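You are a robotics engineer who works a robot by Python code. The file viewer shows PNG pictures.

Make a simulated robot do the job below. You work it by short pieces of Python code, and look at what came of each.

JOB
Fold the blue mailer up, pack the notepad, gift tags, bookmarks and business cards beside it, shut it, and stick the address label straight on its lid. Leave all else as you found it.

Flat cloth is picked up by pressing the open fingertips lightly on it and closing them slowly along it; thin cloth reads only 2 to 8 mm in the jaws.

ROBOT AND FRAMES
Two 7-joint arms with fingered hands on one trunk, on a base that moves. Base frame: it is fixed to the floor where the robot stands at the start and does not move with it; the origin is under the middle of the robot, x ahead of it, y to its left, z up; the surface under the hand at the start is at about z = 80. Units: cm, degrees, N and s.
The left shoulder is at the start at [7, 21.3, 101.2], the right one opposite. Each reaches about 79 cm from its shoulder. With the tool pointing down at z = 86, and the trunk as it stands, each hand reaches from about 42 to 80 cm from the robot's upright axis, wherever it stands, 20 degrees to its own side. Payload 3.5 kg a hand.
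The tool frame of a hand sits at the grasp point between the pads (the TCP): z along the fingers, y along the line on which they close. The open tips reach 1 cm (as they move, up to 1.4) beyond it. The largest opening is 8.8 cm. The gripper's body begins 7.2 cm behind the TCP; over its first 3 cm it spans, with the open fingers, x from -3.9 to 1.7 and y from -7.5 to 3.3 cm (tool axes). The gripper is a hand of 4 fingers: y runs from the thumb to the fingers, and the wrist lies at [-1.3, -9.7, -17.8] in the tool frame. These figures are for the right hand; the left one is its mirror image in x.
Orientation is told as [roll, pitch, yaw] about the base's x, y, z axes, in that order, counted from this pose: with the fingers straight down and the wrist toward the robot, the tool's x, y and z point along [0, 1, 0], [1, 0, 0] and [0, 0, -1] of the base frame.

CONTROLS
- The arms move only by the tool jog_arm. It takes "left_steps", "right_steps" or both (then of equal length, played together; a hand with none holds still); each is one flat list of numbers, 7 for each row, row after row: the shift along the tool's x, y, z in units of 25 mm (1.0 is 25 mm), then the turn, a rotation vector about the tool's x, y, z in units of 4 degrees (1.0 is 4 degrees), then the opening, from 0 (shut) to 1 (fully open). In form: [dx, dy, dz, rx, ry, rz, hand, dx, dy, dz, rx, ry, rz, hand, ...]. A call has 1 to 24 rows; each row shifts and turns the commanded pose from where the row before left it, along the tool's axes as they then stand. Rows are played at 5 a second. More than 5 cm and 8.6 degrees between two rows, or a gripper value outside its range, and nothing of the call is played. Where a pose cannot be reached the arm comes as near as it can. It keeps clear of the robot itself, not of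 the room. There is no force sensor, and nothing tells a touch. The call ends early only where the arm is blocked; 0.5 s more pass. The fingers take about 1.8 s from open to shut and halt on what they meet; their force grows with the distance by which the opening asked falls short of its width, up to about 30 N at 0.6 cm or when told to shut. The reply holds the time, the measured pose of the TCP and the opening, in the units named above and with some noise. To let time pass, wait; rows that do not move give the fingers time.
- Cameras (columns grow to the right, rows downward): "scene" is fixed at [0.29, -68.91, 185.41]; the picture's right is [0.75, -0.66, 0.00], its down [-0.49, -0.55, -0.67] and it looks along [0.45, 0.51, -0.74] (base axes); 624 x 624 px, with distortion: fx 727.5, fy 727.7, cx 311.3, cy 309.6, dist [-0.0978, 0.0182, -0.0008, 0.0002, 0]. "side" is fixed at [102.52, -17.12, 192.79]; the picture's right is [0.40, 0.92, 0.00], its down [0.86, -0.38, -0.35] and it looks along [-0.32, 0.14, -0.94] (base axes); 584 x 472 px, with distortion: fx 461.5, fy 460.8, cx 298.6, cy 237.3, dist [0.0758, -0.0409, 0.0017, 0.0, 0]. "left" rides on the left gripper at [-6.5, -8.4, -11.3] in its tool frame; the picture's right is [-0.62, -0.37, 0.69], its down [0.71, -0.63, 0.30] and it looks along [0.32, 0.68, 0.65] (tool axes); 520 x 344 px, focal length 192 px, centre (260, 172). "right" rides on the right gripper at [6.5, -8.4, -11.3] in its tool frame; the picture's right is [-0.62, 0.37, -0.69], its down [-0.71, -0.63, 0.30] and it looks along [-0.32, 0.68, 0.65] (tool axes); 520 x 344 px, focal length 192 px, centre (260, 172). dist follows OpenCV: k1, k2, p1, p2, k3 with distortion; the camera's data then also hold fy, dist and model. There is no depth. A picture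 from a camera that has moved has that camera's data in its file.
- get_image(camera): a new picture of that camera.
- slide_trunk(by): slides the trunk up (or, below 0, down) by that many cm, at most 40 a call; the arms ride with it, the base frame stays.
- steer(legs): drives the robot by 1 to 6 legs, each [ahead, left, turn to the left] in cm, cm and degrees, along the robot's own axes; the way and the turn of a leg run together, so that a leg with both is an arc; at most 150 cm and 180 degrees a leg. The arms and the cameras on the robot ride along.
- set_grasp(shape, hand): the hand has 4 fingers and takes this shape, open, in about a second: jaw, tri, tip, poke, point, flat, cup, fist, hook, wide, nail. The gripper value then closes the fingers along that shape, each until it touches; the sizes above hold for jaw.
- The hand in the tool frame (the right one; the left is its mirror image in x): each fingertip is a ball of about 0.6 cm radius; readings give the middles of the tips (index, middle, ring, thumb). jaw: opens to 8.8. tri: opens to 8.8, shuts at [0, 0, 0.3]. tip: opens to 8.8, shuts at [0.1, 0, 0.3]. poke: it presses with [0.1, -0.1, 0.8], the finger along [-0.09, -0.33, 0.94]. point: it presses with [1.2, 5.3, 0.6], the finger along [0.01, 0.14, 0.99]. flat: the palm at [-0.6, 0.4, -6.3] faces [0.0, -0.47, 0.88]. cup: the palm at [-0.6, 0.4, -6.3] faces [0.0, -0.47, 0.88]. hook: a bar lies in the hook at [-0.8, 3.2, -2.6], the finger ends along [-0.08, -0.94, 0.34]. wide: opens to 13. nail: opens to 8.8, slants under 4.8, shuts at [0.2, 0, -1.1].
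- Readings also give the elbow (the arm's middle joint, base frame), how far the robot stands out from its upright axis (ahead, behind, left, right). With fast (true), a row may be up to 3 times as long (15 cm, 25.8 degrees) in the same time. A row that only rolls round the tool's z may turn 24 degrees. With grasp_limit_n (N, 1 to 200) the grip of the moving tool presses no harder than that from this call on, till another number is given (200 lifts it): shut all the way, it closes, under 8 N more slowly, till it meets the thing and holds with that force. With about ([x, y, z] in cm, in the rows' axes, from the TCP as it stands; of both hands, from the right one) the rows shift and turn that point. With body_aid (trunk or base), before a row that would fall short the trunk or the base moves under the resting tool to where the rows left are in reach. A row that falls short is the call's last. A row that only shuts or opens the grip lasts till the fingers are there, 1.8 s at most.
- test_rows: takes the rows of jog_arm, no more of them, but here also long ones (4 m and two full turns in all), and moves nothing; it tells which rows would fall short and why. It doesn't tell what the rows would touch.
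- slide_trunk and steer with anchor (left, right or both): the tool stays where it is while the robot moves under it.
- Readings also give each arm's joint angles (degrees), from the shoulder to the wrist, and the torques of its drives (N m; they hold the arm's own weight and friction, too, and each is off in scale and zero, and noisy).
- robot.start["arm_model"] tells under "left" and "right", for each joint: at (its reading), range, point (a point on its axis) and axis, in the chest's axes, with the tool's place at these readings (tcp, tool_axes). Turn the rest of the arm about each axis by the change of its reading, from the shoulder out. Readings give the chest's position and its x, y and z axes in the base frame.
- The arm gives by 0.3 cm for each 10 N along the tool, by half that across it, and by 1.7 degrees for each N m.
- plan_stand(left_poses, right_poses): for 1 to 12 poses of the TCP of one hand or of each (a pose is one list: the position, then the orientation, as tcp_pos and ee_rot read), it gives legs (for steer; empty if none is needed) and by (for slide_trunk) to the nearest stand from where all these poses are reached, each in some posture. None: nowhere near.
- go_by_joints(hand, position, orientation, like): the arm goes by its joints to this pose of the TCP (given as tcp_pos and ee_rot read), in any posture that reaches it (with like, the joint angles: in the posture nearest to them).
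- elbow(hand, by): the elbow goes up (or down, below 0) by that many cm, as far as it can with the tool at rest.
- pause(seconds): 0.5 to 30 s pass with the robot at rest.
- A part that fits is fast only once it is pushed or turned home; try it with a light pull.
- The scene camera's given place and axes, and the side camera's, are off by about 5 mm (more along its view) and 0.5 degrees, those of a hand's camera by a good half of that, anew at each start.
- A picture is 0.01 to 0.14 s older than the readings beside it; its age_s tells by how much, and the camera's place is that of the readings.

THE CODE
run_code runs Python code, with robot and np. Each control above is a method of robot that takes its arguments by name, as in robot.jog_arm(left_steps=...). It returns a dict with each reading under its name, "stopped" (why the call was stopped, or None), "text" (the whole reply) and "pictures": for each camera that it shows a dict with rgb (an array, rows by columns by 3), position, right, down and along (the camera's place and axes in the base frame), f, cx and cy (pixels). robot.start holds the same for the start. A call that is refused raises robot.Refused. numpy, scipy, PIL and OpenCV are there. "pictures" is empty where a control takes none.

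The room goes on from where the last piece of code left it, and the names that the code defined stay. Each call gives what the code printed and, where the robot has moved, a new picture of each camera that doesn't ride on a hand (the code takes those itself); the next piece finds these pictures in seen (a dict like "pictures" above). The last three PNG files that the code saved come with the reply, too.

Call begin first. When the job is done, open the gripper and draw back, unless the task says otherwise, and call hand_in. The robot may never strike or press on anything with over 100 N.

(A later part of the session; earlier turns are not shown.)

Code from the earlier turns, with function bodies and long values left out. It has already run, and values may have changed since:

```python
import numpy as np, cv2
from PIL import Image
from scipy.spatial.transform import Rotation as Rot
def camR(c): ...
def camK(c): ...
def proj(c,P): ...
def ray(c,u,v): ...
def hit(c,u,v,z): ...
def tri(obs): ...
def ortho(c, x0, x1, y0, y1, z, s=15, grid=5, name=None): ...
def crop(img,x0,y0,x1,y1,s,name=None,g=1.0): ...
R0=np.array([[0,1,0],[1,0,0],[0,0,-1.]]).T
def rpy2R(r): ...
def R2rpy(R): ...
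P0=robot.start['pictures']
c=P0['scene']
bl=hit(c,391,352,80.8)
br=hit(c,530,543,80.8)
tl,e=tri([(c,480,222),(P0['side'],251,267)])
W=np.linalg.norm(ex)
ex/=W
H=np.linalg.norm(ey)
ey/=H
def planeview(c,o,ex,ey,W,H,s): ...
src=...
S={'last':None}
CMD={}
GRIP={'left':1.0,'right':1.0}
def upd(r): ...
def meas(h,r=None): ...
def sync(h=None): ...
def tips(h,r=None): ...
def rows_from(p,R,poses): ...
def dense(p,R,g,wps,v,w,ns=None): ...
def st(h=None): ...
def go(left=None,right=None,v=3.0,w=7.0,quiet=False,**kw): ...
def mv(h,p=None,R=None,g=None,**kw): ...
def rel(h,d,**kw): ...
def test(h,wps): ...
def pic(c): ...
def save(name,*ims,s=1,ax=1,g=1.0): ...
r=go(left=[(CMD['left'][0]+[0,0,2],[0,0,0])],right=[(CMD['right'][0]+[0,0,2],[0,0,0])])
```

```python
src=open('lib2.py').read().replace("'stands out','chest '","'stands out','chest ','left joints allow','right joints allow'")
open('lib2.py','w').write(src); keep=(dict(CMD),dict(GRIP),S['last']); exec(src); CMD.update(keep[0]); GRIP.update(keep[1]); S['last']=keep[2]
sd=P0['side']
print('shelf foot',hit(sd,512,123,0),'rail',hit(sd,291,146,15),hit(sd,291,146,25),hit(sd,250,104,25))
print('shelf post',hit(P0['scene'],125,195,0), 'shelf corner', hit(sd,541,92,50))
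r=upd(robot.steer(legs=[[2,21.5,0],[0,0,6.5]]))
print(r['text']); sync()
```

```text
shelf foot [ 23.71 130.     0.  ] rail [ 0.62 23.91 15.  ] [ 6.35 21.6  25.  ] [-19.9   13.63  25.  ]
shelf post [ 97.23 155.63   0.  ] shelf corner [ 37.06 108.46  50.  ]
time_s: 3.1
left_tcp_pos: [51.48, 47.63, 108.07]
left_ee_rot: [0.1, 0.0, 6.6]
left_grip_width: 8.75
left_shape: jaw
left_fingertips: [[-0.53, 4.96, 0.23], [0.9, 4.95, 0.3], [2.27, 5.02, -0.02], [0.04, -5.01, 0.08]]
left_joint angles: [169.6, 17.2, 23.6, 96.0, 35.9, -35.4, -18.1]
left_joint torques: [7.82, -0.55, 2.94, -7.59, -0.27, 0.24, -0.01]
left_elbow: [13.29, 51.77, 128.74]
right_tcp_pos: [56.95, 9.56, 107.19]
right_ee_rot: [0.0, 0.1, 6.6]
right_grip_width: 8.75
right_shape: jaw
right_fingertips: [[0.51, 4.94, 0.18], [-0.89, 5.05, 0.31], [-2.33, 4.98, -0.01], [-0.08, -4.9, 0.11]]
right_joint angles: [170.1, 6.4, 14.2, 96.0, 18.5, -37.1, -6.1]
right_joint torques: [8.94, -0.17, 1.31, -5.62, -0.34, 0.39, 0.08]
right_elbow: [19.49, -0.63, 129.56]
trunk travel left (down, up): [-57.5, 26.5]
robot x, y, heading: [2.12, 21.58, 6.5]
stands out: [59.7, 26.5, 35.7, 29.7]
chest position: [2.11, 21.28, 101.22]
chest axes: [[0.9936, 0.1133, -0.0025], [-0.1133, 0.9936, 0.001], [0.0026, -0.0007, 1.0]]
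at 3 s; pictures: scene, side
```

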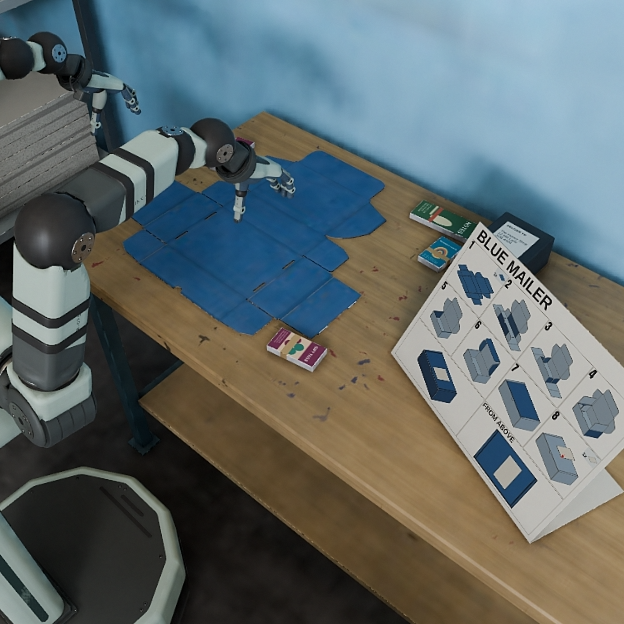

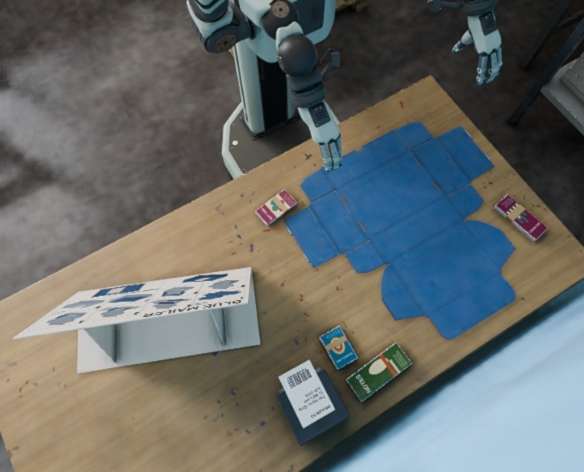

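```python
src=r'''
from scipy.optimize import least_squares
AM=robot.start['arm_model']
def chest(r=None):
    r=r or S['last']; return np.array(r['chest position']),np.array(r['chest axes']).T
def _rod(a,t):
    K=np.array([[0,-a[2],a[1]],[a[2],0,-a[0]],[-a[1],a[0],0]]); return np.eye(3)+np.sin(t)*K+(1-np.cos(t))*K@K
_AX={h:[np.array(a)/np.linalg.norm(a) for a in AM[h]['axis']] for h in AM}
_PT={h:np.array(AM[h]['point']) for h in AM}
def fk(h,q,ch=None):
    m=AM[h]; c,C=ch or chest(); R=C.copy(); t=c.copy(); pts=[];axs=[]
    for i in range(7):
        pts.append(R@_PT[h][i]+t); axs.append(R@_AX[h][i])
        Q=_rod(_AX[h][i],np.radians(q[i]-m['at'][i])); t=t+R@(_PT[h][i]-Q@_PT[h][i]); R=R@Q
    return R@np.array(m['tcp'])+t,R@np.array(m['tool_axes']).T,np.array(pts),np.array(axs)
def jac(h,q,ch=None):
    p,R,pts,axs=fk(h,q,ch); return np.vstack([np.cross(axs,p-pts).T,axs.T]),p,R
def ik(h,p,R,q0=None,ch=None,it=60):
    q=np.array(q0 if q0 is not None else S['last'][h+'_joint angles'],float)
    lo,hi=np.array(AM[h]['range']).T; mid=(lo+hi)/2; half=(hi-lo)/2
    for k in range(it):
        J,pp,RR=jac(h,q,ch); e=np.r_[p-pp,20*Rot.from_matrix(R@RR.T).as_rotvec()]; J=J.copy(); J[3:]*=20
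        n=np.linalg.norm(e)
        if n<0.02 and k>15: break
        if n>8: e*=8/n
        u=(q-mid)/half; W=np.diag(1/(1+30*u**16))
        Jp=W@J.T@np.linalg.inv(J@W@J.T+1.0*np.eye(6))
        dq=Jp@e+(np.eye(7)-Jp@J)@(-0.08*u**7)*(k<it-10)
        q=np.clip(q+np.degrees(dq),lo,hi)
    J,pp,RR=jac(h,q,ch)
    return q,np.linalg.norm(p-pp)+20*np.linalg.norm(Rot.from_matrix(R@RR.T).as_rotvec())
'''
open('lib3.py','w').write(src); exec(src)
for h in ('left','right'):
    p,R,pts,_=fk(h,S['last'][h+'_joint angles']); print(p,R2rpy(R),meas(h)[0]); print(pts)
VIEWS=[]
def snap(h):
    c=pic(h); c=dict(c); c['hand']=h; c['pose']=meas(h); VIEWS.append(c); return c
r=upd(robot.slide_trunk(by=12)); sync(); st()
a=snap('left');b=snap('right')
go(left=[([60,45,105],[0,0,-20])],right=[([62,5,105],[0,0,30])])
c=snap('left');d=snap('right')
save('a.png',np.hstack([a['rgb'],b['rgb']]),np.hstack([c['rgb'],d['rgb']]),ax=0)
```

```text
[ 51.13  47.53 108.22] [ 0.02 -0.13  6.53] [ 51.48  47.63 108.07]
[[  7.16  36.46 101.26]
 [  6.4   43.17 101.26]
 [  7.62  45.94 109.58]
 [ 13.25  51.58 128.86]
 [ 34.78  45.61 128.28]
 [ 41.31  47.66 125.98]
 [ 44.61  48.04 121.6 ]]
[ 56.51   9.64 107.35] [ 0.1  -0.    6.47] [ 56.95   9.56 107.19]
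[[ 10.46   7.57 101.22]
 [ 11.22   0.86 101.21]
 [ 12.84   0.05 109.87]
 [ 19.29  -0.85 129.69]
 [ 40.07   6.94 127.12]
 [ 47.02   7.26 125.13]
 [ 50.31   7.64 120.73]]
L [ 51.58  47.66 119.88] [0.1 0.  6.6] w 8.75 err [0. 0. 0.] 0.0 q [170, 17, 24, 96, 36, -35, -18]
R [ 57.02  10.01 118.99] [0.  0.1 6.6] w 8.75 err [0. 0. 0.] 0.0 q [170, 6, 14, 96, 18, -37, -6]
L [ 59.85  45.05 105.  ] [ -0.1   0.2 -20.4] w 8.75 err [-0.15  0.05  0.  ] 0.5 q [144, 20, 23, 89, 14, -24, -38]
R [ 61.81   4.73 105.25] [-0.2 -0.2 30. ] w 8.75 err [-0.19 -0.27  0.25] 0.3 q [152, 20, 5, 96, 0, -23, -34]
at 7 s; pictures: scene, side, a.png
```

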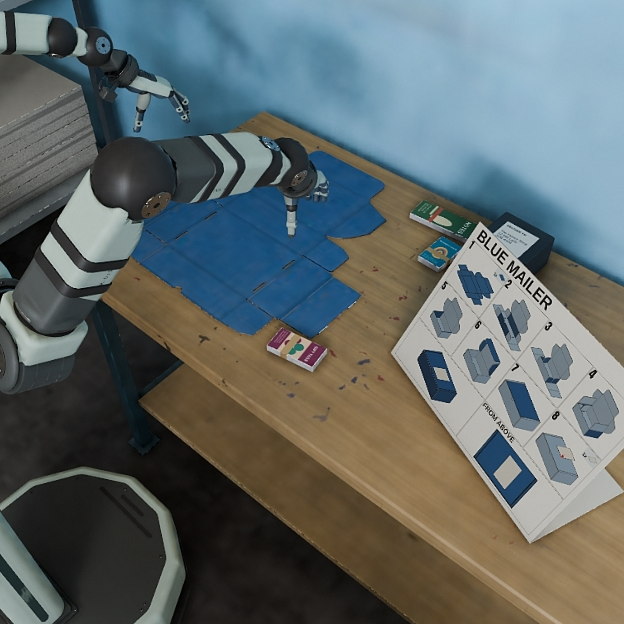

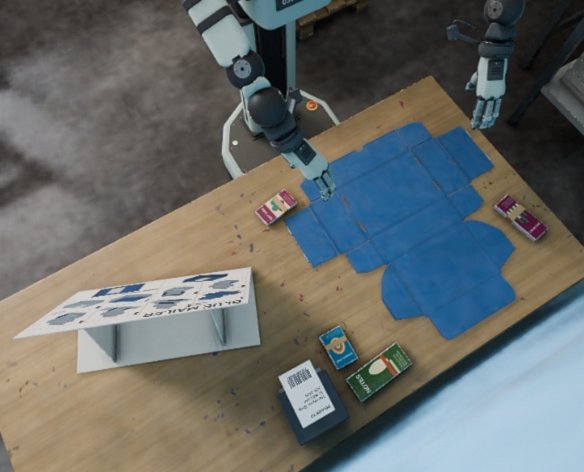

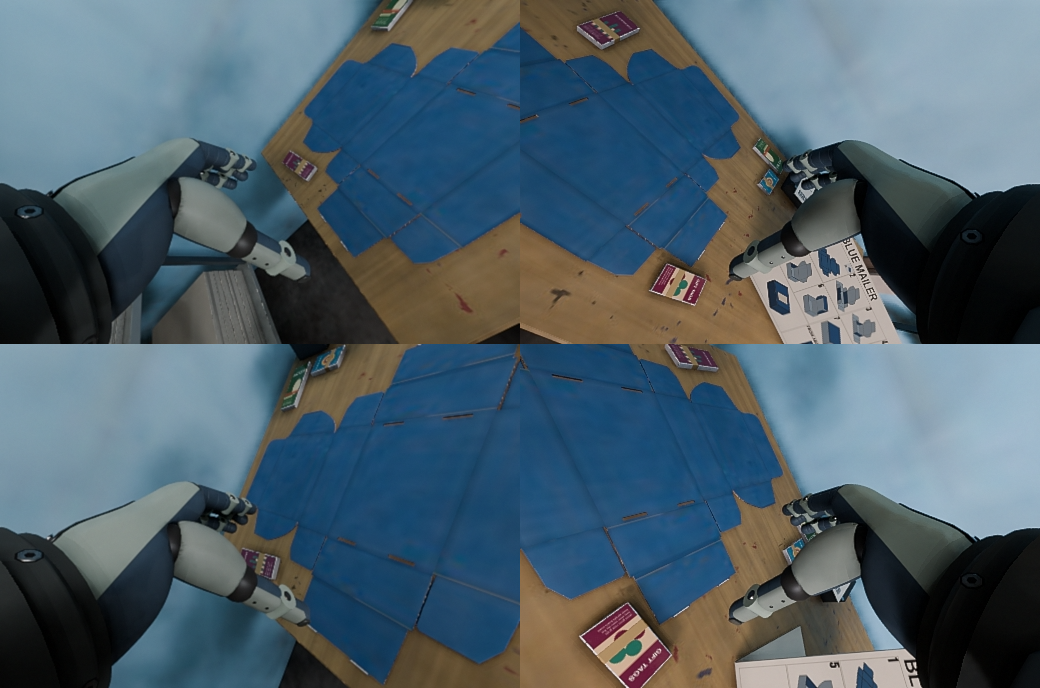

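```python
seq=[(([60,48,94],[0,0,-45]),([60,6,94],[0,0,50])),
     (([52,44,94],[0,0,6]),([52,8,94],[0,0,6])),
     (([50,42,96],[0,15,25]),([52,8,96],[0,15,-15])),
     (([70,44,97],[0,10,6]),([72,14,97],[0,10,6])),
     (([70,48,102],[0,10,-50]),([72,14,102],[0,10,60])),
     (([55,46,104],[0,10,6]),([58,4,104],[0,10,6]))]
ims=[]
for L,R in seq:
    go(left=[L],right=[R]); upd(robot.pause(seconds=0.5))
    ims.append(np.hstack([snap('left')['rgb'],snap('right')['rgb']]))
save('a.png',np.vstack(ims[:3]),np.vstack(ims[3:]),s=0.7)
```

```text
L [59.76 47.92 94.04] [ -0.4   0.1 -45.1] w 8.75 err [-0.24 -0.08  0.04] 0.4 q [127, 26, 18, 81, -5, -31, -63]
R [59.82  5.76 94.22] [ 0.   0.1 49.8] w 8.75 err [-0.18 -0.24  0.22] 0.2 q [138, 24, 3, 98, -13, -19, -54]
L [51.71 44.01 94.1 ] [-0.3  0.1  5.7] w 8.75 err [-0.29  0.01  0.1 ] 0.4 q [142, 18, 25, 118, 29, 10, -6]
R [51.83  7.73 94.34] [ 0.  -0.1  5.8] w 8.75 err [-0.17 -0.27  0.34] 0.2 q [151, 10, 11, 128, 15, 14, -1]
L [49.83 41.81 96.21] [-0.1 15.  24.7] w 8.75 err [-0.17 -0.19  0.21] 0.3 q [143, 12, 31, 109, 40, -15, 14]
R [51.91  7.75 96.2 ] [  0.   15.1 -15.4] w 8.75 err [-0.09 -0.25  0.2 ] 0.4 q [151, 6, 15, 116, 24, -15, 19]
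L [69.83 43.91 97.21] [-0.3 10.1  6. ] w 8.75 err [-0.17 -0.09  0.21] 0.3 q [115, -2, 18, 43, 24, -42, -16]
R [71.81 13.76 97.29] [-0.1 10.   5.9] w 8.75 err [-0.19 -0.24  0.29] 0.1 q [121, -2, 10, 54, 13, -39, -4]
NOTE None ['left hand out of reach, approached as far as the arm can: row 6 (row 6: the arm is stretched; short by 0.4 cm and 3.0 degrees)']
L [ 69.93  46.8  100.63] [ -0.1  10.  -32.9] w 8.75 err [-0.07 -1.2  -1.37] 17.1 q [102, 3, 17, 10, 0, -71, -41]
R [ 71.83  13.79 100.93] [-0.1 10.2 46. ] w 8.75 err [-0.17 -0.21 -1.07] 14.0 q [116, 4, 10, 39, -11, -56, -30]
L [ 55.91  40.38 102.56] [-0.1 10.1 22.9] w 8.76 err [ 0.91 -5.62 -1.44] 16.9 q [146, 2, 27, 94, 35, -26, 11]
R [ 55.9    7.41 102.99] [ 0.1  9.8 -7.6] w 8.75 err [-2.1   3.41 -1.01] 13.6 q [157, 2, 8, 108, 15, -22, 10]
at 24 s; pictures: scene, side, a.png
```

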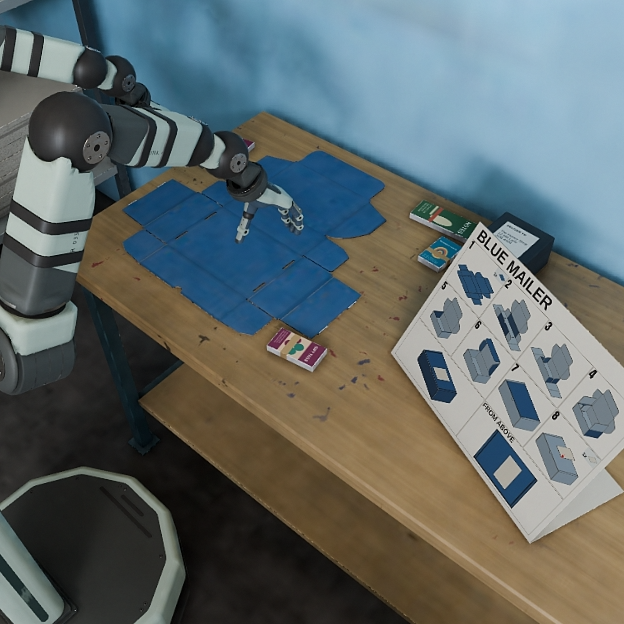

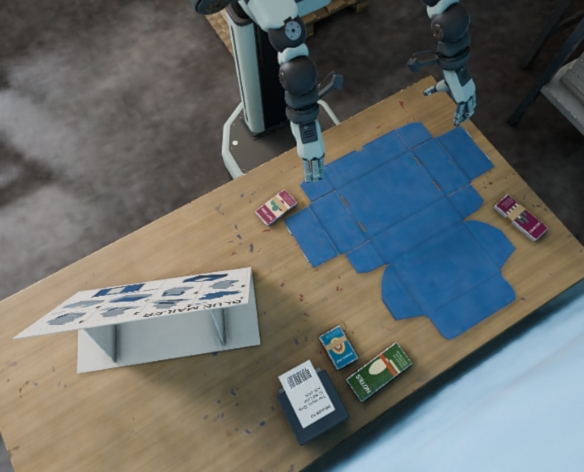

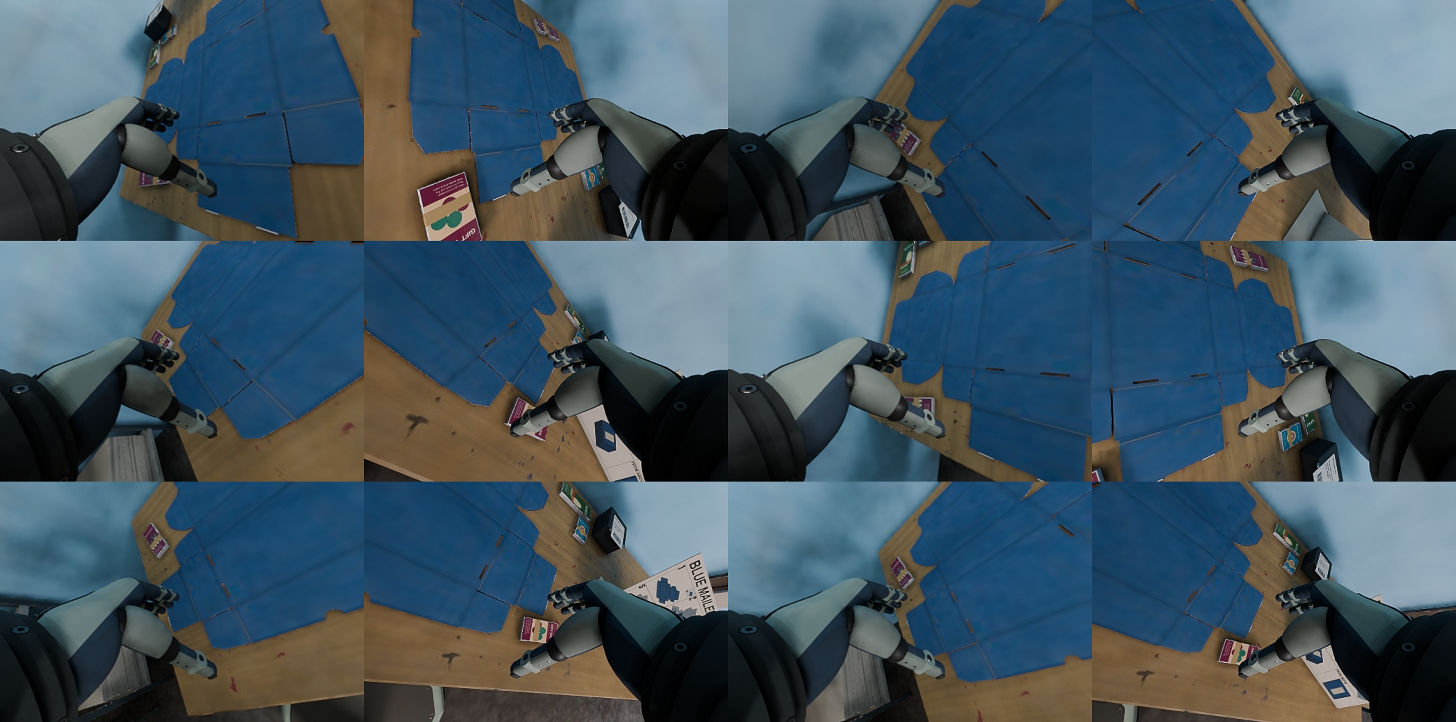

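```python
src=open('lib2.py').read().replace("        if r['stopped']:\n","        if r['stopped'] or any(('reach' in l or 'short' in l or 'blocked' in l) for l in extra):\n")
open('lib2.py','w').write(src); keep=(dict(CMD),dict(GRIP),S['last']); exec(src); CMD.update(keep[0]); GRIP.update(keep[1]); S['last']=keep[2]
sync()
allv=[dict(P0['side'],hand='side'),dict(P0['scene'],hand='scene'),dict(seen['scene'],hand='scene'),dict(P0['left'],hand='left'),dict(P0['right'],hand='right')]+VIEWS
sS=8;X0,X1,Y0,Y1=38,108,-20,62
def feat(im):
    f=im.astype(np.float32); return (f[...,2]-f[...,0])/(f.sum(-1)+20)
handmask={}
for h in ('left','right'):
    m=np.ones((344,520),np.uint8)*255
    poly=np.array([[0,178],[50,182],[150,136],[200,132],[262,155],[262,190],[255,215],[318,258],[315,290],[250,275],[180,245],[120,320],[110,344],[0,344]])
    if h=='right': poly[:,0]=519-poly[:,0]
    cv2.fillPoly(m,[poly],0); handmask[h]=m
def orth2(v,z):
    im=ortho(v,X0,X1,Y0,Y1,z,sS,0)
    m=handmask.get(v['hand'],np.ones(v['rgb'].shape[:2],np.uint8)*255)
    mk=ortho(dict(v,rgb=m),X0,X1,Y0,Y1,z,sS,0)>250
    return feat(im),mk
ref,_=orth2(allv[0],80.8)
kp=np.array([(52.0,55.0),(66.4,56.6),(46.1,45.6),(45.3,43.5),(47.0,25.8),(50.4,6.2),(49.0,8.7),(56.4,6.8),(72.9,-0.2),(72.4,8.6),(78.7,9.5),(79.6,17.0),(93.0,12.9),(95.0,20.3),(101.6,22),(99.6,42),(92.2,42.3),(88.6,49),(77.0,42),(74.0,48.9),(67.8,48.6),(52.0,46.2),(56.6,38.9),(65.2,39.9),(59.3,15.3),(67.9,16.3),(58.1,-1.7)])
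def match(v,z,rad=2.5,half=2.2):
    f,mk=orth2(v,z); out={}
    for i,(x,y) in enumerate(kp):
        r=int(round((X1-x)*sS));c=int(round((Y1-y)*sS));hh=int(half*sS);rr=int(rad*sS)
        if i in (22,23,24,25): hh=int(2.8*sS)
        T=ref[r-hh:r+hh+1,c-hh:c+hh+1]
        if min(r,c)-hh-rr<0: continue
        Wd=f[r-hh-rr:r+hh+rr+1,c-hh-rr:c+hh+rr+1]
        res=cv2.matchTemplate(Wd,T,cv2.TM_CCOEFF_NORMED); a,b=np.unravel_index(res.argmax(),res.shape)
        if res.max()<(0.8 if i in (22,23,24,25) else 0.92) or min(a,b)<1 or max(a,b)>2*rr-1: continue
        if not mk[r+a-rr-hh:r+a-rr+hh+1,c+b-rr-hh:c+b-rr+hh+1].all(): continue
        da=0.5*(res[a-1,b]-res[a+1,b])/(res[a-1,b]-2*res[a,b]+res[a+1,b]);db=0.5*(res[a,b-1]-res[a,b+1])/(res[a,b-1]-2*res[a,b]+res[a,b+1])
        out[i]=proj(v,[X1-(r+a+da-rr)/sS,Y1-(c+b+db-rr)/sS,z])
    return out
obs=[match(v,80.8) for v in allv]
print([len(o) for o in obs])
names=['side','scene','left','right']
def corr(c,d):
    R=camR(c); o=dict(c); o['position']=np.array(c['position'])+R.T@d[:3]
    R2=Rot.from_rotvec(np.radians(d[3:6])).as_matrix().T@R; o['right'],o['down'],o['along']=R2; return o
def res(x):
    D=x[:24].reshape(4,6);z=x[24];K=x[25:].reshape(-1,2);out=[]
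    for v,o in zip(allv,obs):
        if not o: continue
        c=corr(v,D[names.index(v['hand'])]); idx=list(o)
        out.append(((proj(c,np.c_[K[idx],np.full(len(idx),z)])-np.array([o[i] for i in idx]))/0.7).ravel())
    out.append((D/np.array([[.5,.5,1,.5,.5,.5]]*2+[[.3,.3,.3,.3,.3,.3]]*2)).ravel()); out.append(((K-kp)/5).ravel())
    return np.concatenate(out)
sol=least_squares(res,np.r_[np.zeros(24),80.8,kp.ravel()],loss='soft_l1')
print(sol.x[:24].reshape(4,6),sol.x[24],np.median(abs(sol.fun))*0.7,np.percentile(abs(sol.fun),90)*.7)
print(np.sqrt(np.diag(np.linalg.inv(sol.jac.T@sol.jac)))[:29])
print((sol.x[25:].reshape(-1,2)-kp).T)
```

```text
[27, 18, 26, 15, 6, 20, 20, 14, 18, 12, 15, 8, 11, 9, 10, 7, 7, 12, 11, 10, 13]
[[ 0.02  0.19  0.15 -0.07  0.51 -0.32]
 [ 0.46 -0.07  0.62  0.2  -0.57  0.2 ]
 [ 0.29  0.15  0.08 -0.07  0.3  -0.11]
 [ 0.09  0.08 -0.16  0.16 -0.02 -0.26]] 80.25647201589831 0.19380012076041353 0.6178048280733607
[0.41 0.4  0.32 0.18 0.19 0.11 0.34 0.29 0.31 0.11 0.13 0.09 0.1  0.07 0.1  0.09 0.08 0.07 0.09 0.07 0.1  0.08 0.08 0.07 0.12 0.1  0.12 0.09 0.09]
[[0.28 0.2  0.35 0.25 0.39 0.54 0.53 0.49 0.58 0.55 0.61 0.55 0.62 0.53 0.59 0.56 0.53 0.5  0.41 0.41 0.28 0.24 0.36 0.4  0.56 0.49 0.72]
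 [1.32 1.46 1.24 1.25 0.96 0.91 0.96 0.85 0.84 0.99 1.   1.13 1.1  1.12 1.2  1.41 1.32 1.43 1.35 1.33 1.39 1.35 1.21 1.23 0.96 0.99 0.8 ]]
at 24 s; pictures: none, as the robot has not moved
```

```python
CAL={n:sol.x[:24].reshape(4,6)[i] for i,n in enumerate(names)}
np.save('cal.npy',sol.x)
src=r'''
def cc(c,n): 
    o=corr(c,CAL[n]); o['hand']=n; return o
def pic(n): return cc(robot.get_image(camera=n)['pictures'][n],n)
BOX={'o':np.array([63.0,28.9,80.0]),'yaw':6.5}
def Rz(a): return Rot.from_euler('z',a,degrees=True).as_matrix()
def B(u,v,z=0): return BOX['o']+Rz(BOX['yaw'])@np.array([u,v,z],float)
def toB(p): return (np.asarray(p,float)-BOX['o'])@Rz(BOX['yaw'])
def BR(r,p,y): return rpy2R([r,p,y+BOX['yaw']])
def orthoB(c,u0,u1,v0,v1,z,s=15,grid=5,name=None):
    c2=dict(c); c2['position']=toB(c['position'])
    for k in ('right','down','along'): c2[k]=np.array(c[k])@Rz(BOX['yaw'])
    return ortho(c2,u0,u1,v0,v1,z,s,grid,name)
'''
open('lib4.py','w').write(src); exec(src)
K=sol.x[25:].reshape(-1,2); print(K[22:26].mean(0))
def merged(views,u0,u1,v0,v1,z,s):
    acc=0;ws=0
    for v in views:
        im=orthoB(v,u0,u1,v0,v1,z,s,0).astype(float)
        m=handmask.get(v['hand'],np.ones(v['rgb'].shape[:2],np.uint8)*255).copy(); m[:3]=0;m[-3:]=0;m[:,:3]=0;m[:,-3:]=0
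        mk=orthoB(dict(v,rgb=m),u0,u1,v0,v1,z,s,0)>250
        U,V=np.meshgrid(np.arange(u1,u0,-1/s),np.arange(v1,v0,-1/s),indexing='ij')
        cp=toB(v['position']); al=np.array(v['along'])@Rz(BOX['yaw'])
        d=np.stack([U-cp[0],V-cp[1],np.full_like(U,z-cp[2])],-1); dep=np.maximum(d@al,1)
        w=mk*(v['f']**2*abs(d[...,2])/dep**3/50)**3
        acc=acc+im*w[...,None]; ws=ws+w
    return (acc/(ws[...,None]+1e-12)).astype(np.uint8)
CV=[cc(v,v['hand']) for v in allv]
s=20
im=merged([v for v in CV if v['hand']!='scene'],-20,42,-32,32,0.26,s)
im=(255*(im/255.)**0.75).astype(np.uint8)
for u in range(-20,42,2):
    cv2.line(im,(0,(42-u)*s),(12,(42-u)*s),(255,255,0)); cv2.putText(im,str(u),(14,(42-u)*s+4),0,.4,(255,255,0))
for v in range(-32,32,2):
    cv2.line(im,((32-v)*s,0),((32-v)*s,12),(255,255,0)); cv2.putText(im,str(v),((32-v)*s-8,24),0,.4,(255,255,0))
save('a.png',im)
```

```text
[62.7 28.7]
at 24 s; pictures: a.png
```

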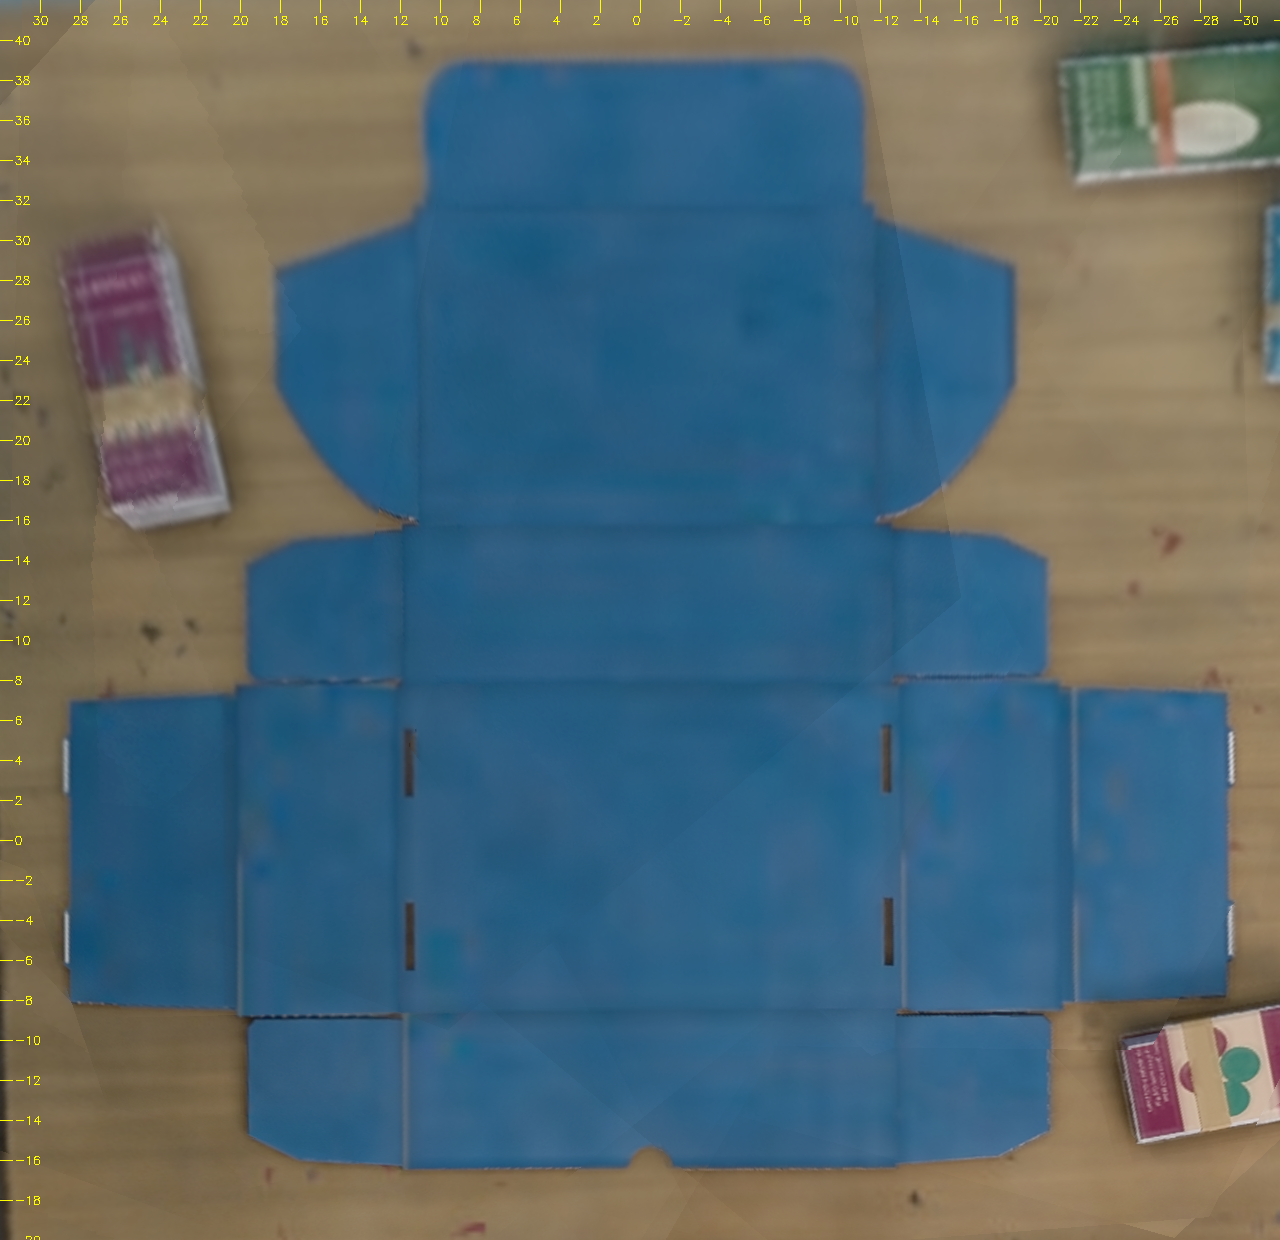

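```python
BOX['o']=B(-0.35,-0.5,0); BOX['yaw']=7.05; print(BOX)
go(left=[(B(-4,14,22),BR(0,0,-40))],right=[(B(-4,-10,20),BR(0,0,0))])
r=upd(robot.set_grasp(shape='nail',hand='right')); print(r['right_fingertips'],r['right_grip_width'])
ims=[];NT={}
for g in (0.8,0.6,0.54,0.45,0.35,0.2,0.1,0.0):
    mv('right',g=g,quiet=True); r=upd(robot.pause(seconds=0.5)); NT[g]=np.array(r['right_fingertips']); print(g,r['right_grip_width'],r['right_fingertips'])
    if g in (0.6,0.35,0.0): ims.append(np.hstack([pic('left')['rgb'],pic('right')['rgb']]))
save('a.png',*ims,ax=0,s=1.3,g=0.8)
```

```text
{'o': array([62.71, 28.36, 80.  ]), 'yaw': 7.05}
L [ 57.06  41.99 101.94] [  0.2   0.1 -33. ] w 8.76 err [ 0.04  0.22 -0.06] 0.2 q [144, 19, 18, 97, 2, -22, -43]
R [ 59.84  17.83 100.06] [0.1 0.4 7. ] w 8.75 err [-0.13 -0.12  0.06] 0.4 q [148, -6, 15, 102, 12, -10, 9]
[[-0.05, 4.75, 0.19], [-0.82, -0.3, -3.63], [-2.06, -0.61, -4.31], [-0.08, -4.9, 0.11]] 8.58
0.8 7.04 [[0.0, 4.07, 0.19], [-0.84, -0.36, -4.01], [-2.15, -0.66, -4.56], [-0.05, -4.26, 0.16]]
0.6 5.13 [[0.09, 3.22, -0.77], [-0.76, -0.24, -3.95], [-2.05, -0.65, -4.54], [-0.04, -3.3, -0.89]]
0.54 4.81 [[0.08, 2.96, -1.12], [-0.61, -0.29, -3.89], [-2.11, -0.57, -4.65], [0.07, -3.12, -1.04]]
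0.45 4.05 [[0.09, 2.58, -1.13], [-0.71, -0.36, -3.89], [-2.04, -0.63, -4.6], [-0.02, -2.78, -1.04]]
0.35 3.0 [[0.08, 2.09, -0.85], [-0.71, -0.36, -3.89], [-2.14, -0.62, -4.7], [0.11, -2.17, -1.17]]
0.2 1.74 [[0.21, 1.37, -1.16], [-0.65, -0.37, -4.05], [-2.12, -0.54, -4.59], [0.18, -1.46, -1.21]]
0.1 0.77 [[0.13, 1.08, -1.03], [-0.65, -0.37, -4.05], [-2.06, -0.59, -4.73], [0.21, -1.08, -1.04]]
0.0 0.0 [[0.29, 0.31, -1.11], [-0.76, -0.29, -4.6], [-2.1, -0.62, -5.13], [0.24, -0.43, -1.12]]
at 40 s; pictures: scene, side, a.png
```

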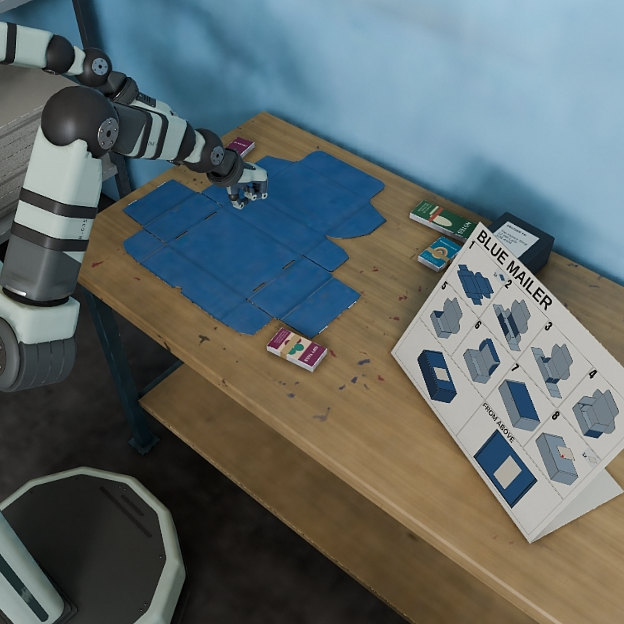

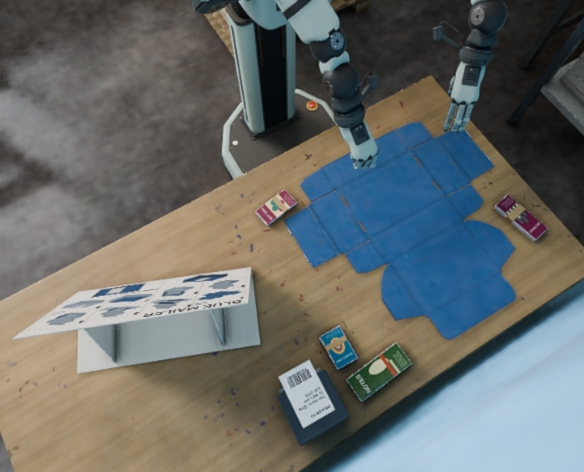

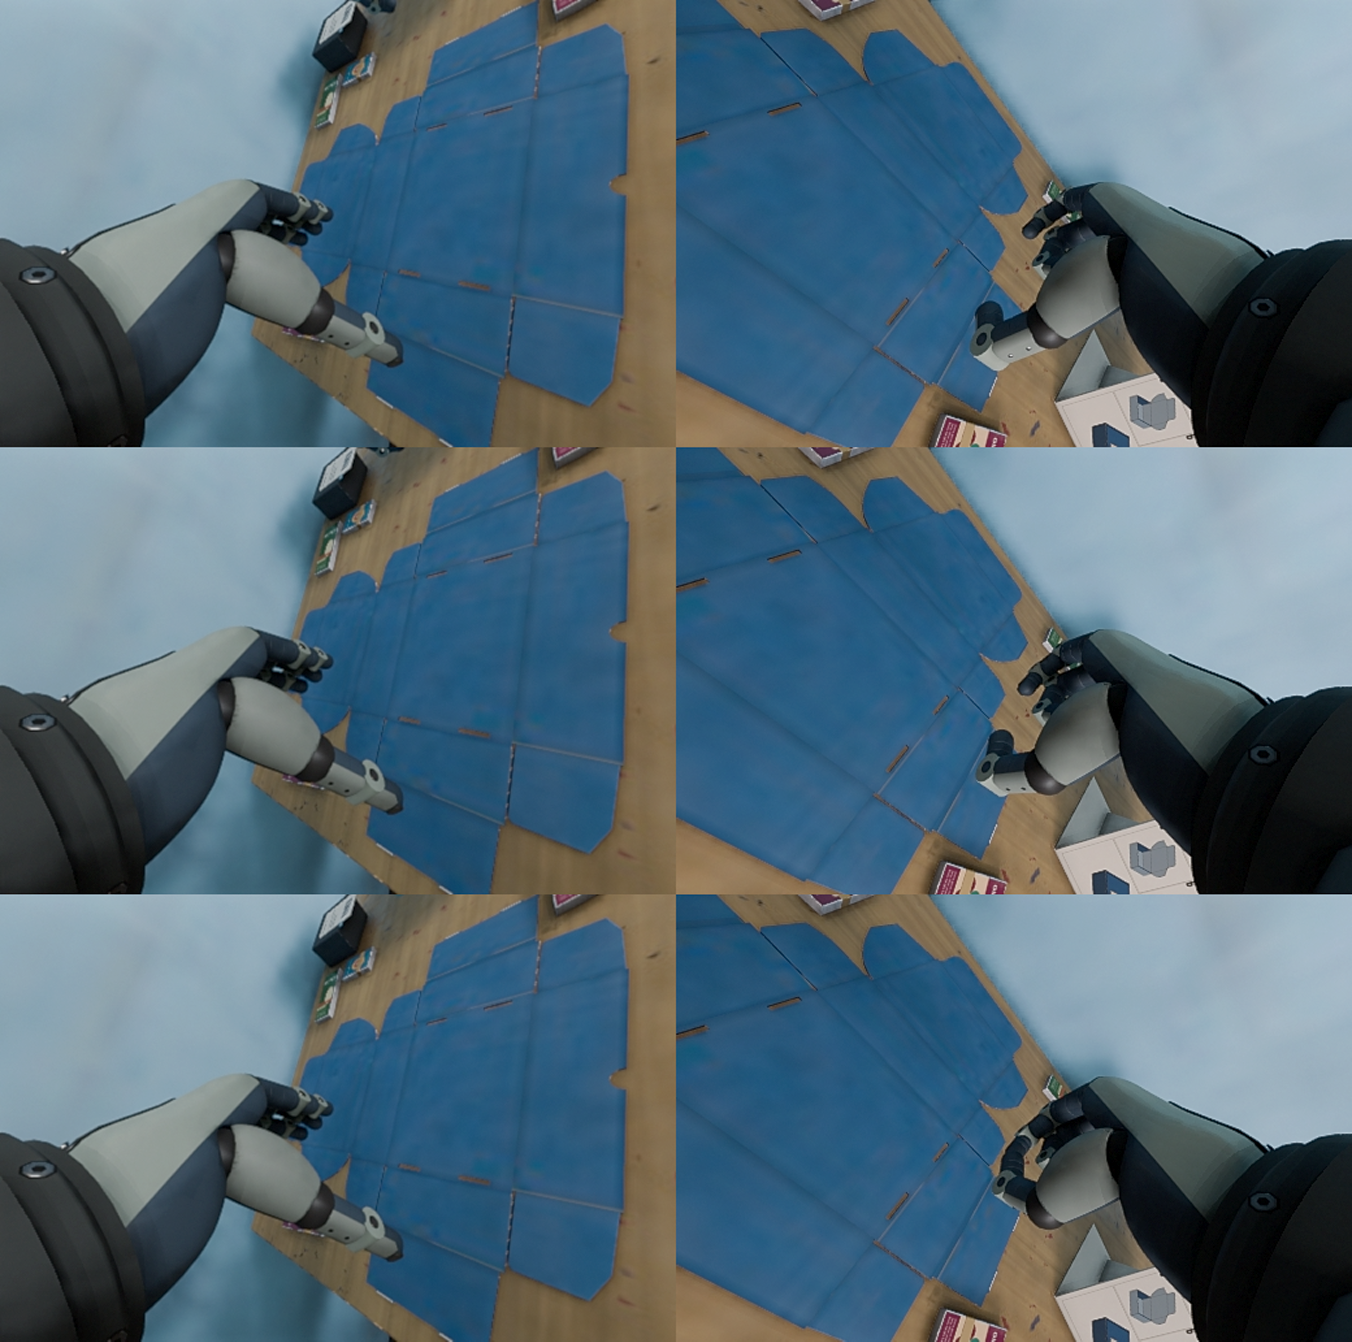

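```python
def campose(h,p,R):
    sx=1 if h=='right' else -1
    return dict(position=p+R@np.array([6.5*sx,-8.4,-11.3]),right=R@np.array([-0.62,0.37*sx,-0.69*sx]),down=R@np.array([-0.71*sx,-0.63,0.30]),along=R@np.array([-0.32*sx,0.68,0.65]),f=191.6,cx=260,cy=172)
pR=B(-2,-8,22)
for rp in ([0,-20,-50],[-20,-20,-40],[-30,-20,-30],[-40,-10,-20]):
    pL=B(-2,10,22); c=campose('left',pL,BR(*rp))
    print(rp,toB(c['position']),proj(c,[pR,pR+BR(0,0,0)@np.array([0,-9.7,-17.8]),pR+BR(0,0,0)@np.array([0,4,-7])]).round().tolist(),ik('left',pL,BR(*rp)))
```

```text
[0, -20, -50] [-14.54  14.83  29.75] [[312.0, 71.0], [212.0, -334.0], [249.0, 53.0]] (array([135.73,  27.83,  22.23,  97.64, -13.29, -10.35, -56.12]), np.float64(0.000500844152192192))
[-20, -20, -40] [-12.85  16.18  31.19] [[336.0, 94.0], [397.0, -299.0], [285.0, 56.0]] (array([128.72,  33.08,  27.12,  90.77, -16.16, -20.37, -43.3 ]), np.float64(0.0002889767709612816))
[-30, -20, -30] [-12.69  16.19  31.38] [[358.0, 108.0], [513.0, -294.0], [315.0, 60.0]] (array([126.69,  36.48,  29.12,  92.68, -16.59, -16.74, -36.  ]), np.float64(0.00024144650148131994))
[-40, -10, -20] [-11.09  15.74  33.18] [[378.0, 119.0], [793.0, -362.0], [350.0, 55.0]] (array([126.21,  36.79,  31.76,  91.63, -10.69, -18.83, -21.89]), np.float64(0.0002244009656167784))
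at 40 s; pictures: none, as the robot has not moved
```

```python
go(left=[(B(-1,12,25),BR(-30,-20,-30))],right=[(B(-2,-8,20),BR(0,0,0),0.45)])
def toolview(c,h,x=0,s=25,y0=-12,y1=8,z0=-14,z1=3):
    p,R=meas(h); im=planeview(c,p+R@np.array([x,y0,z1]),R[:,1],-R[:,2],y1-y0,z1-z0,s)
    im=(255*(im/255.)**0.7).astype(np.uint8); ov=im.copy()
    for y in range(y0,y1,2): cv2.line(ov,((y-y0)*s,0),((y-y0)*s,2000),(255,255,0)); cv2.putText(im,str(y),((y-y0)*s,12),0,.4,(255,255,255))
    for z in range(z0,z1,2): cv2.line(ov,(0,(z-z0)*s),(2000,(z-z0)*s),(255,255,0)); cv2.putText(im,str(z),(0,(z-z0)*s),0,.4,(255,255,255))
    return cv2.addWeighted(im,.75,ov,.25,0)
upd(robot.pause(seconds=0.5)); c=pic('left'); ims=[toolview(c,'right')]; raw=c['rgb']
for sh,g in (('poke',None),('point',None),('jaw',0.3),('hook',None),('flat',None)):
    r=upd(robot.set_grasp(shape=sh,hand='right')); GRIP['right']=1.0
    if g is not None: mv('right',g=g,quiet=True); r=upd(robot.pause(seconds=0.5))
    print(sh,r['right_fingertips']); ims.append(toolview(pic('left'),'right'))
save('a.png',np.hstack(ims[:3]),np.hstack(ims[3:]),ax=0)
```

```text
L [ 60.32  40.1  105.11] [-30.2 -20.  -22.9] w 8.76 err [ 0.08 -0.05  0.11] 0.2 q [130, 38, 29, 90, -16, -22, -34]
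R [ 61.69  20.12 100.05] [0.  0.4 7. ] w 3.93 err [-0.02 -0.06  0.05] 0.4 q [144, -9, 16, 95, 13, -13, 10]
poke [[0.17, 0.39, 0.32], [-0.82, -0.22, -3.57], [-2.15, -0.59, -4.06], [1.03, 0.2, -3.2]]
point [[1.21, 5.52, -0.13], [-0.72, -0.58, -4.6], [-2.13, -0.86, -4.77], [1.59, 2.93, -2.4]]
jaw [[0.47, 1.87, 0.3], [-0.86, 1.94, 0.32], [-2.26, 2.0, 0.04], [0.05, -2.05, 0.21]]
hook [[0.75, 2.99, -1.39], [-0.8, 3.32, -0.73], [-2.43, 2.76, -1.17], [4.08, 4.1, -3.46]]
flat [[1.02, 7.75, -1.72], [-0.95, 8.56, -1.17], [-2.76, 7.81, -1.58], [3.49, 4.67, -3.98]]
at 52 s; pictures: scene, side, a.png
```

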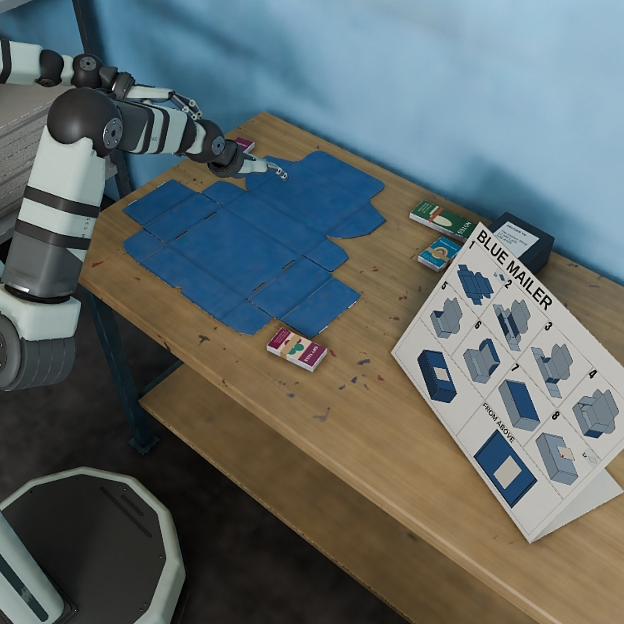

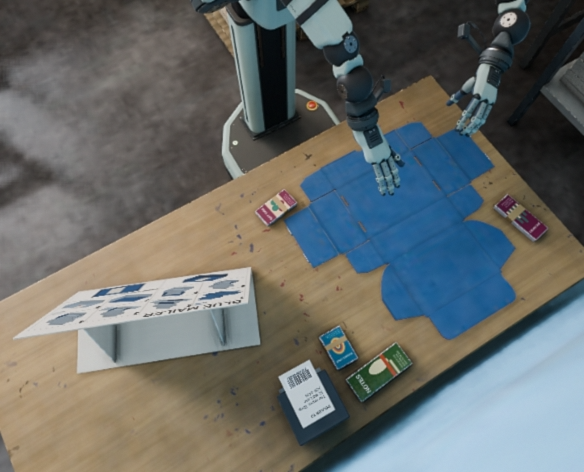

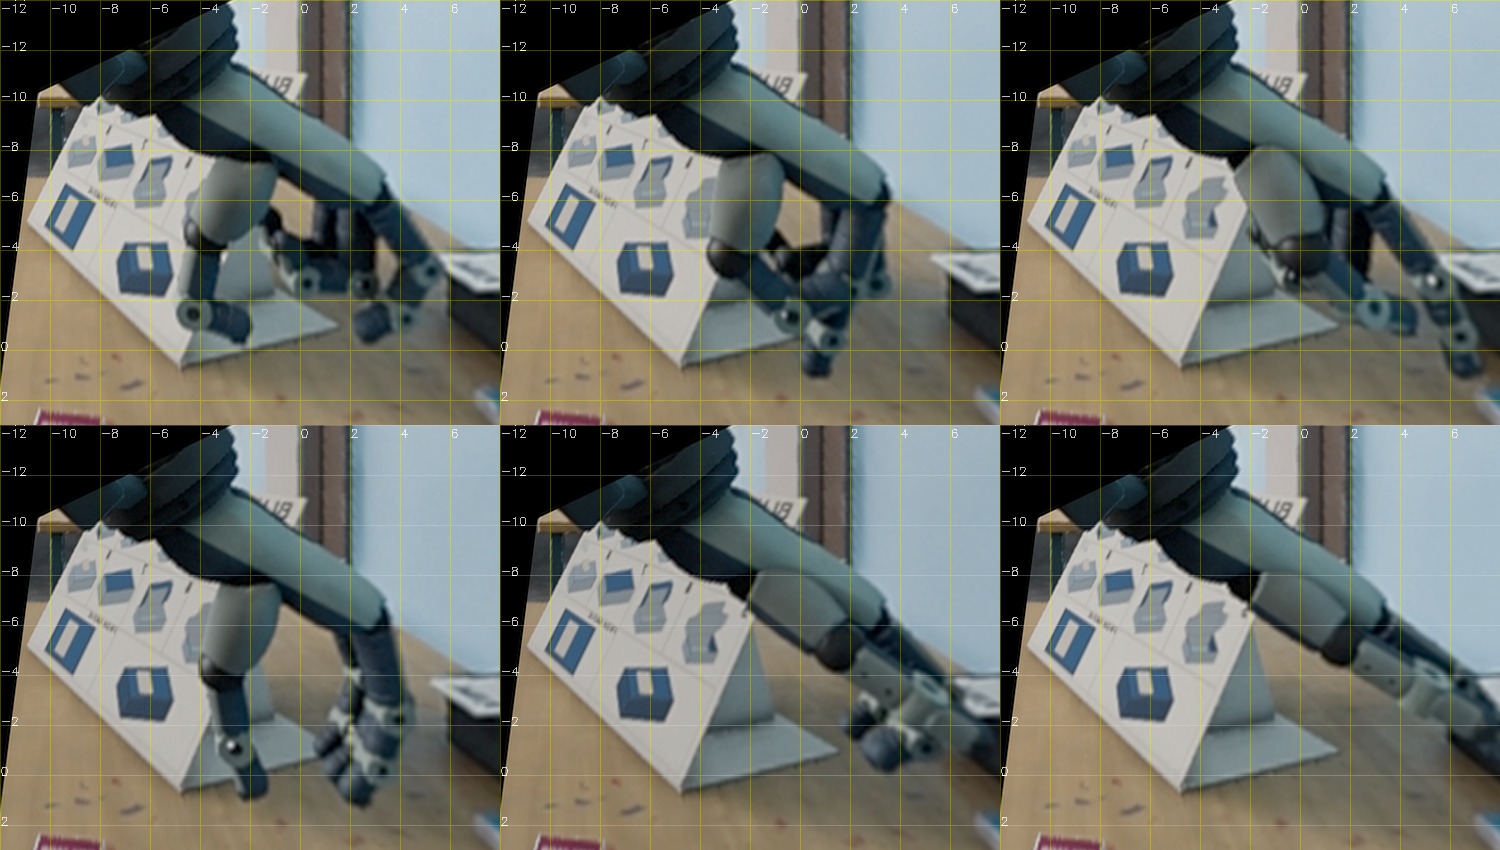

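```python
src=r'''
def shape(h,s):
    r=upd(robot.set_grasp(shape=s,hand=h)); GRIP[h]=1.0; return r
def force(h,t0,r=None):
    r=r or S['last']; J,_,_=jac(h,r[h+'_joint angles']); dt=np.array(r[h+'_joint torques'])-t0
    A=J[:3].T/100; w=np.array([1,1,1,1,3,3,3.])
    return -np.linalg.lstsq(A*w[:,None],dt*w,rcond=None)[0]@Rz(BOX['yaw'])   # force on hand, box axes
def tq(h): return np.array(S['last'][h+'_joint torques'])
def tB(h): return toB(tips(h))
def creep(h,d,n,idx=(0,3),stop=None):
    t0=None
    for i in range(n):
        mv(h,CMD[h][0]+Rz(BOX['yaw'])@np.array(d,float),quiet=True)
        if t0 is None: t0=tq(h)
        F=force(h,t0); p=toB(meas(h)[0]); c=toB(CMD[h][0]); T=tB(h)
        print('cmd',c,'err',p-c,'F',F.round(1),'tips',*[T[k] for k in idx],'tz',np.array(S['last'][h+'_fingertips'])[list(idx),2])
        if stop and stop(F,p-c,T): break
def wait(t=0.5): return upd(robot.pause(seconds=t))
'''
open('lib5.py','w').write(src); exec(src)
shape('right','nail')
go(right=[(B(-14,-8,12),BR(0,0,0),0.5)])
go(left=[(B(2,7,14),BR(0,0,-70),0.4)])
go(left=[(B(2,6,2.2),None)])
creep('left',[0,0,-0.15],12,idx=(0,1,3),stop=lambda F,e,T:F[2]>6)
```

```text
R [49.65 18.65 91.83] [0.  0.1 6.9] w 4.57 err [-0.15 -0.06 -0.17] 0.2 q [146, -9, 24, 125, 20, 13, 21]
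L [63.83 35.58 93.99] [ -0.2   0.1 -62.9] w 3.54 err [-0.    0.02 -0.01] 0.2 q [116, 8, 21, 60, -17, -43, -57]
L [64.11 34.65 82.12] [ -0.3   0.1 -62.9] w 3.42 err [ 0.15  0.09 -0.08] 0.3 q [99, 5, 20, 50, -19, -36, -60]
cmd [2.   6.   2.05] err [ 0.04  0.08 -0.07] F [0. 0. 0.] tips [2.34 3.68 1.61] [3.68 4.2  1.65] [1.23 8.31 1.67] tz [0.37 0.32 0.31]
cmd [2.  6.  1.9] err [-0.06  0.02 -0.04] F [-0.1  0.5  0.3] tips [2.24 3.62 1.49] [3.57 4.14 1.53] [1.12 8.25 1.55] tz [0.37 0.32 0.31]
cmd [2.   6.   1.75] err [ 0.11 -0.02 -0.15] F [-0.4  0.3  0.4] tips [2.41 3.58 1.23] [3.74 4.1  1.27] [1.3  8.21 1.29] tz [0.37 0.32 0.31]
cmd [2.  6.  1.6] err [ 0.05  0.01 -0.09] F [-0.2  0.2 -0.4] tips [2.36 3.61 1.14] [3.69 4.13 1.18] [1.24 8.23 1.2 ] tz [0.37 0.32 0.31]
cmd [2.   6.   1.45] err [ 0.14  0.05 -0.02] F [0.2 0.1 0.1] tips [2.44 3.65 1.05] [3.77 4.16 1.1 ] [1.33 8.28 1.13] tz [0.37 0.32 0.31]
cmd [2.  6.  1.3] err [-0.09  0.06  0.03] F [0.2 0.1 0.8] tips [2.34 3.65 1.02] [3.55 4.18 1.01] [1.09 8.28 1.02] tz [0.31 0.32 0.31]
cmd [2.   6.   1.15] err [-0.08  0.05  0.16] F [-0.6  0.7  4.4] tips [2.35 3.64 1.  ] [3.55 4.16 0.99] [1.08 8.4  1.16] tz [0.31 0.32 0.15]
cmd [2. 6. 1.] err [0.02 0.04 0.27] F [0.2 0.4 5.3] tips [2.35 3.8  1.04] [3.65 4.21 0.92] [1.22 8.23 0.92] tz [0.23 0.35 0.35]
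cmd [2.   6.   0.85] err [0.03 0.04 0.42] F [-0.2  0.4  8.7] tips [2.28 3.69 0.98] [3.66 4.21 0.92] [1.23 8.23 0.92] tz [0.29 0.35 0.35]
at 63 s; pictures: scene, side
```

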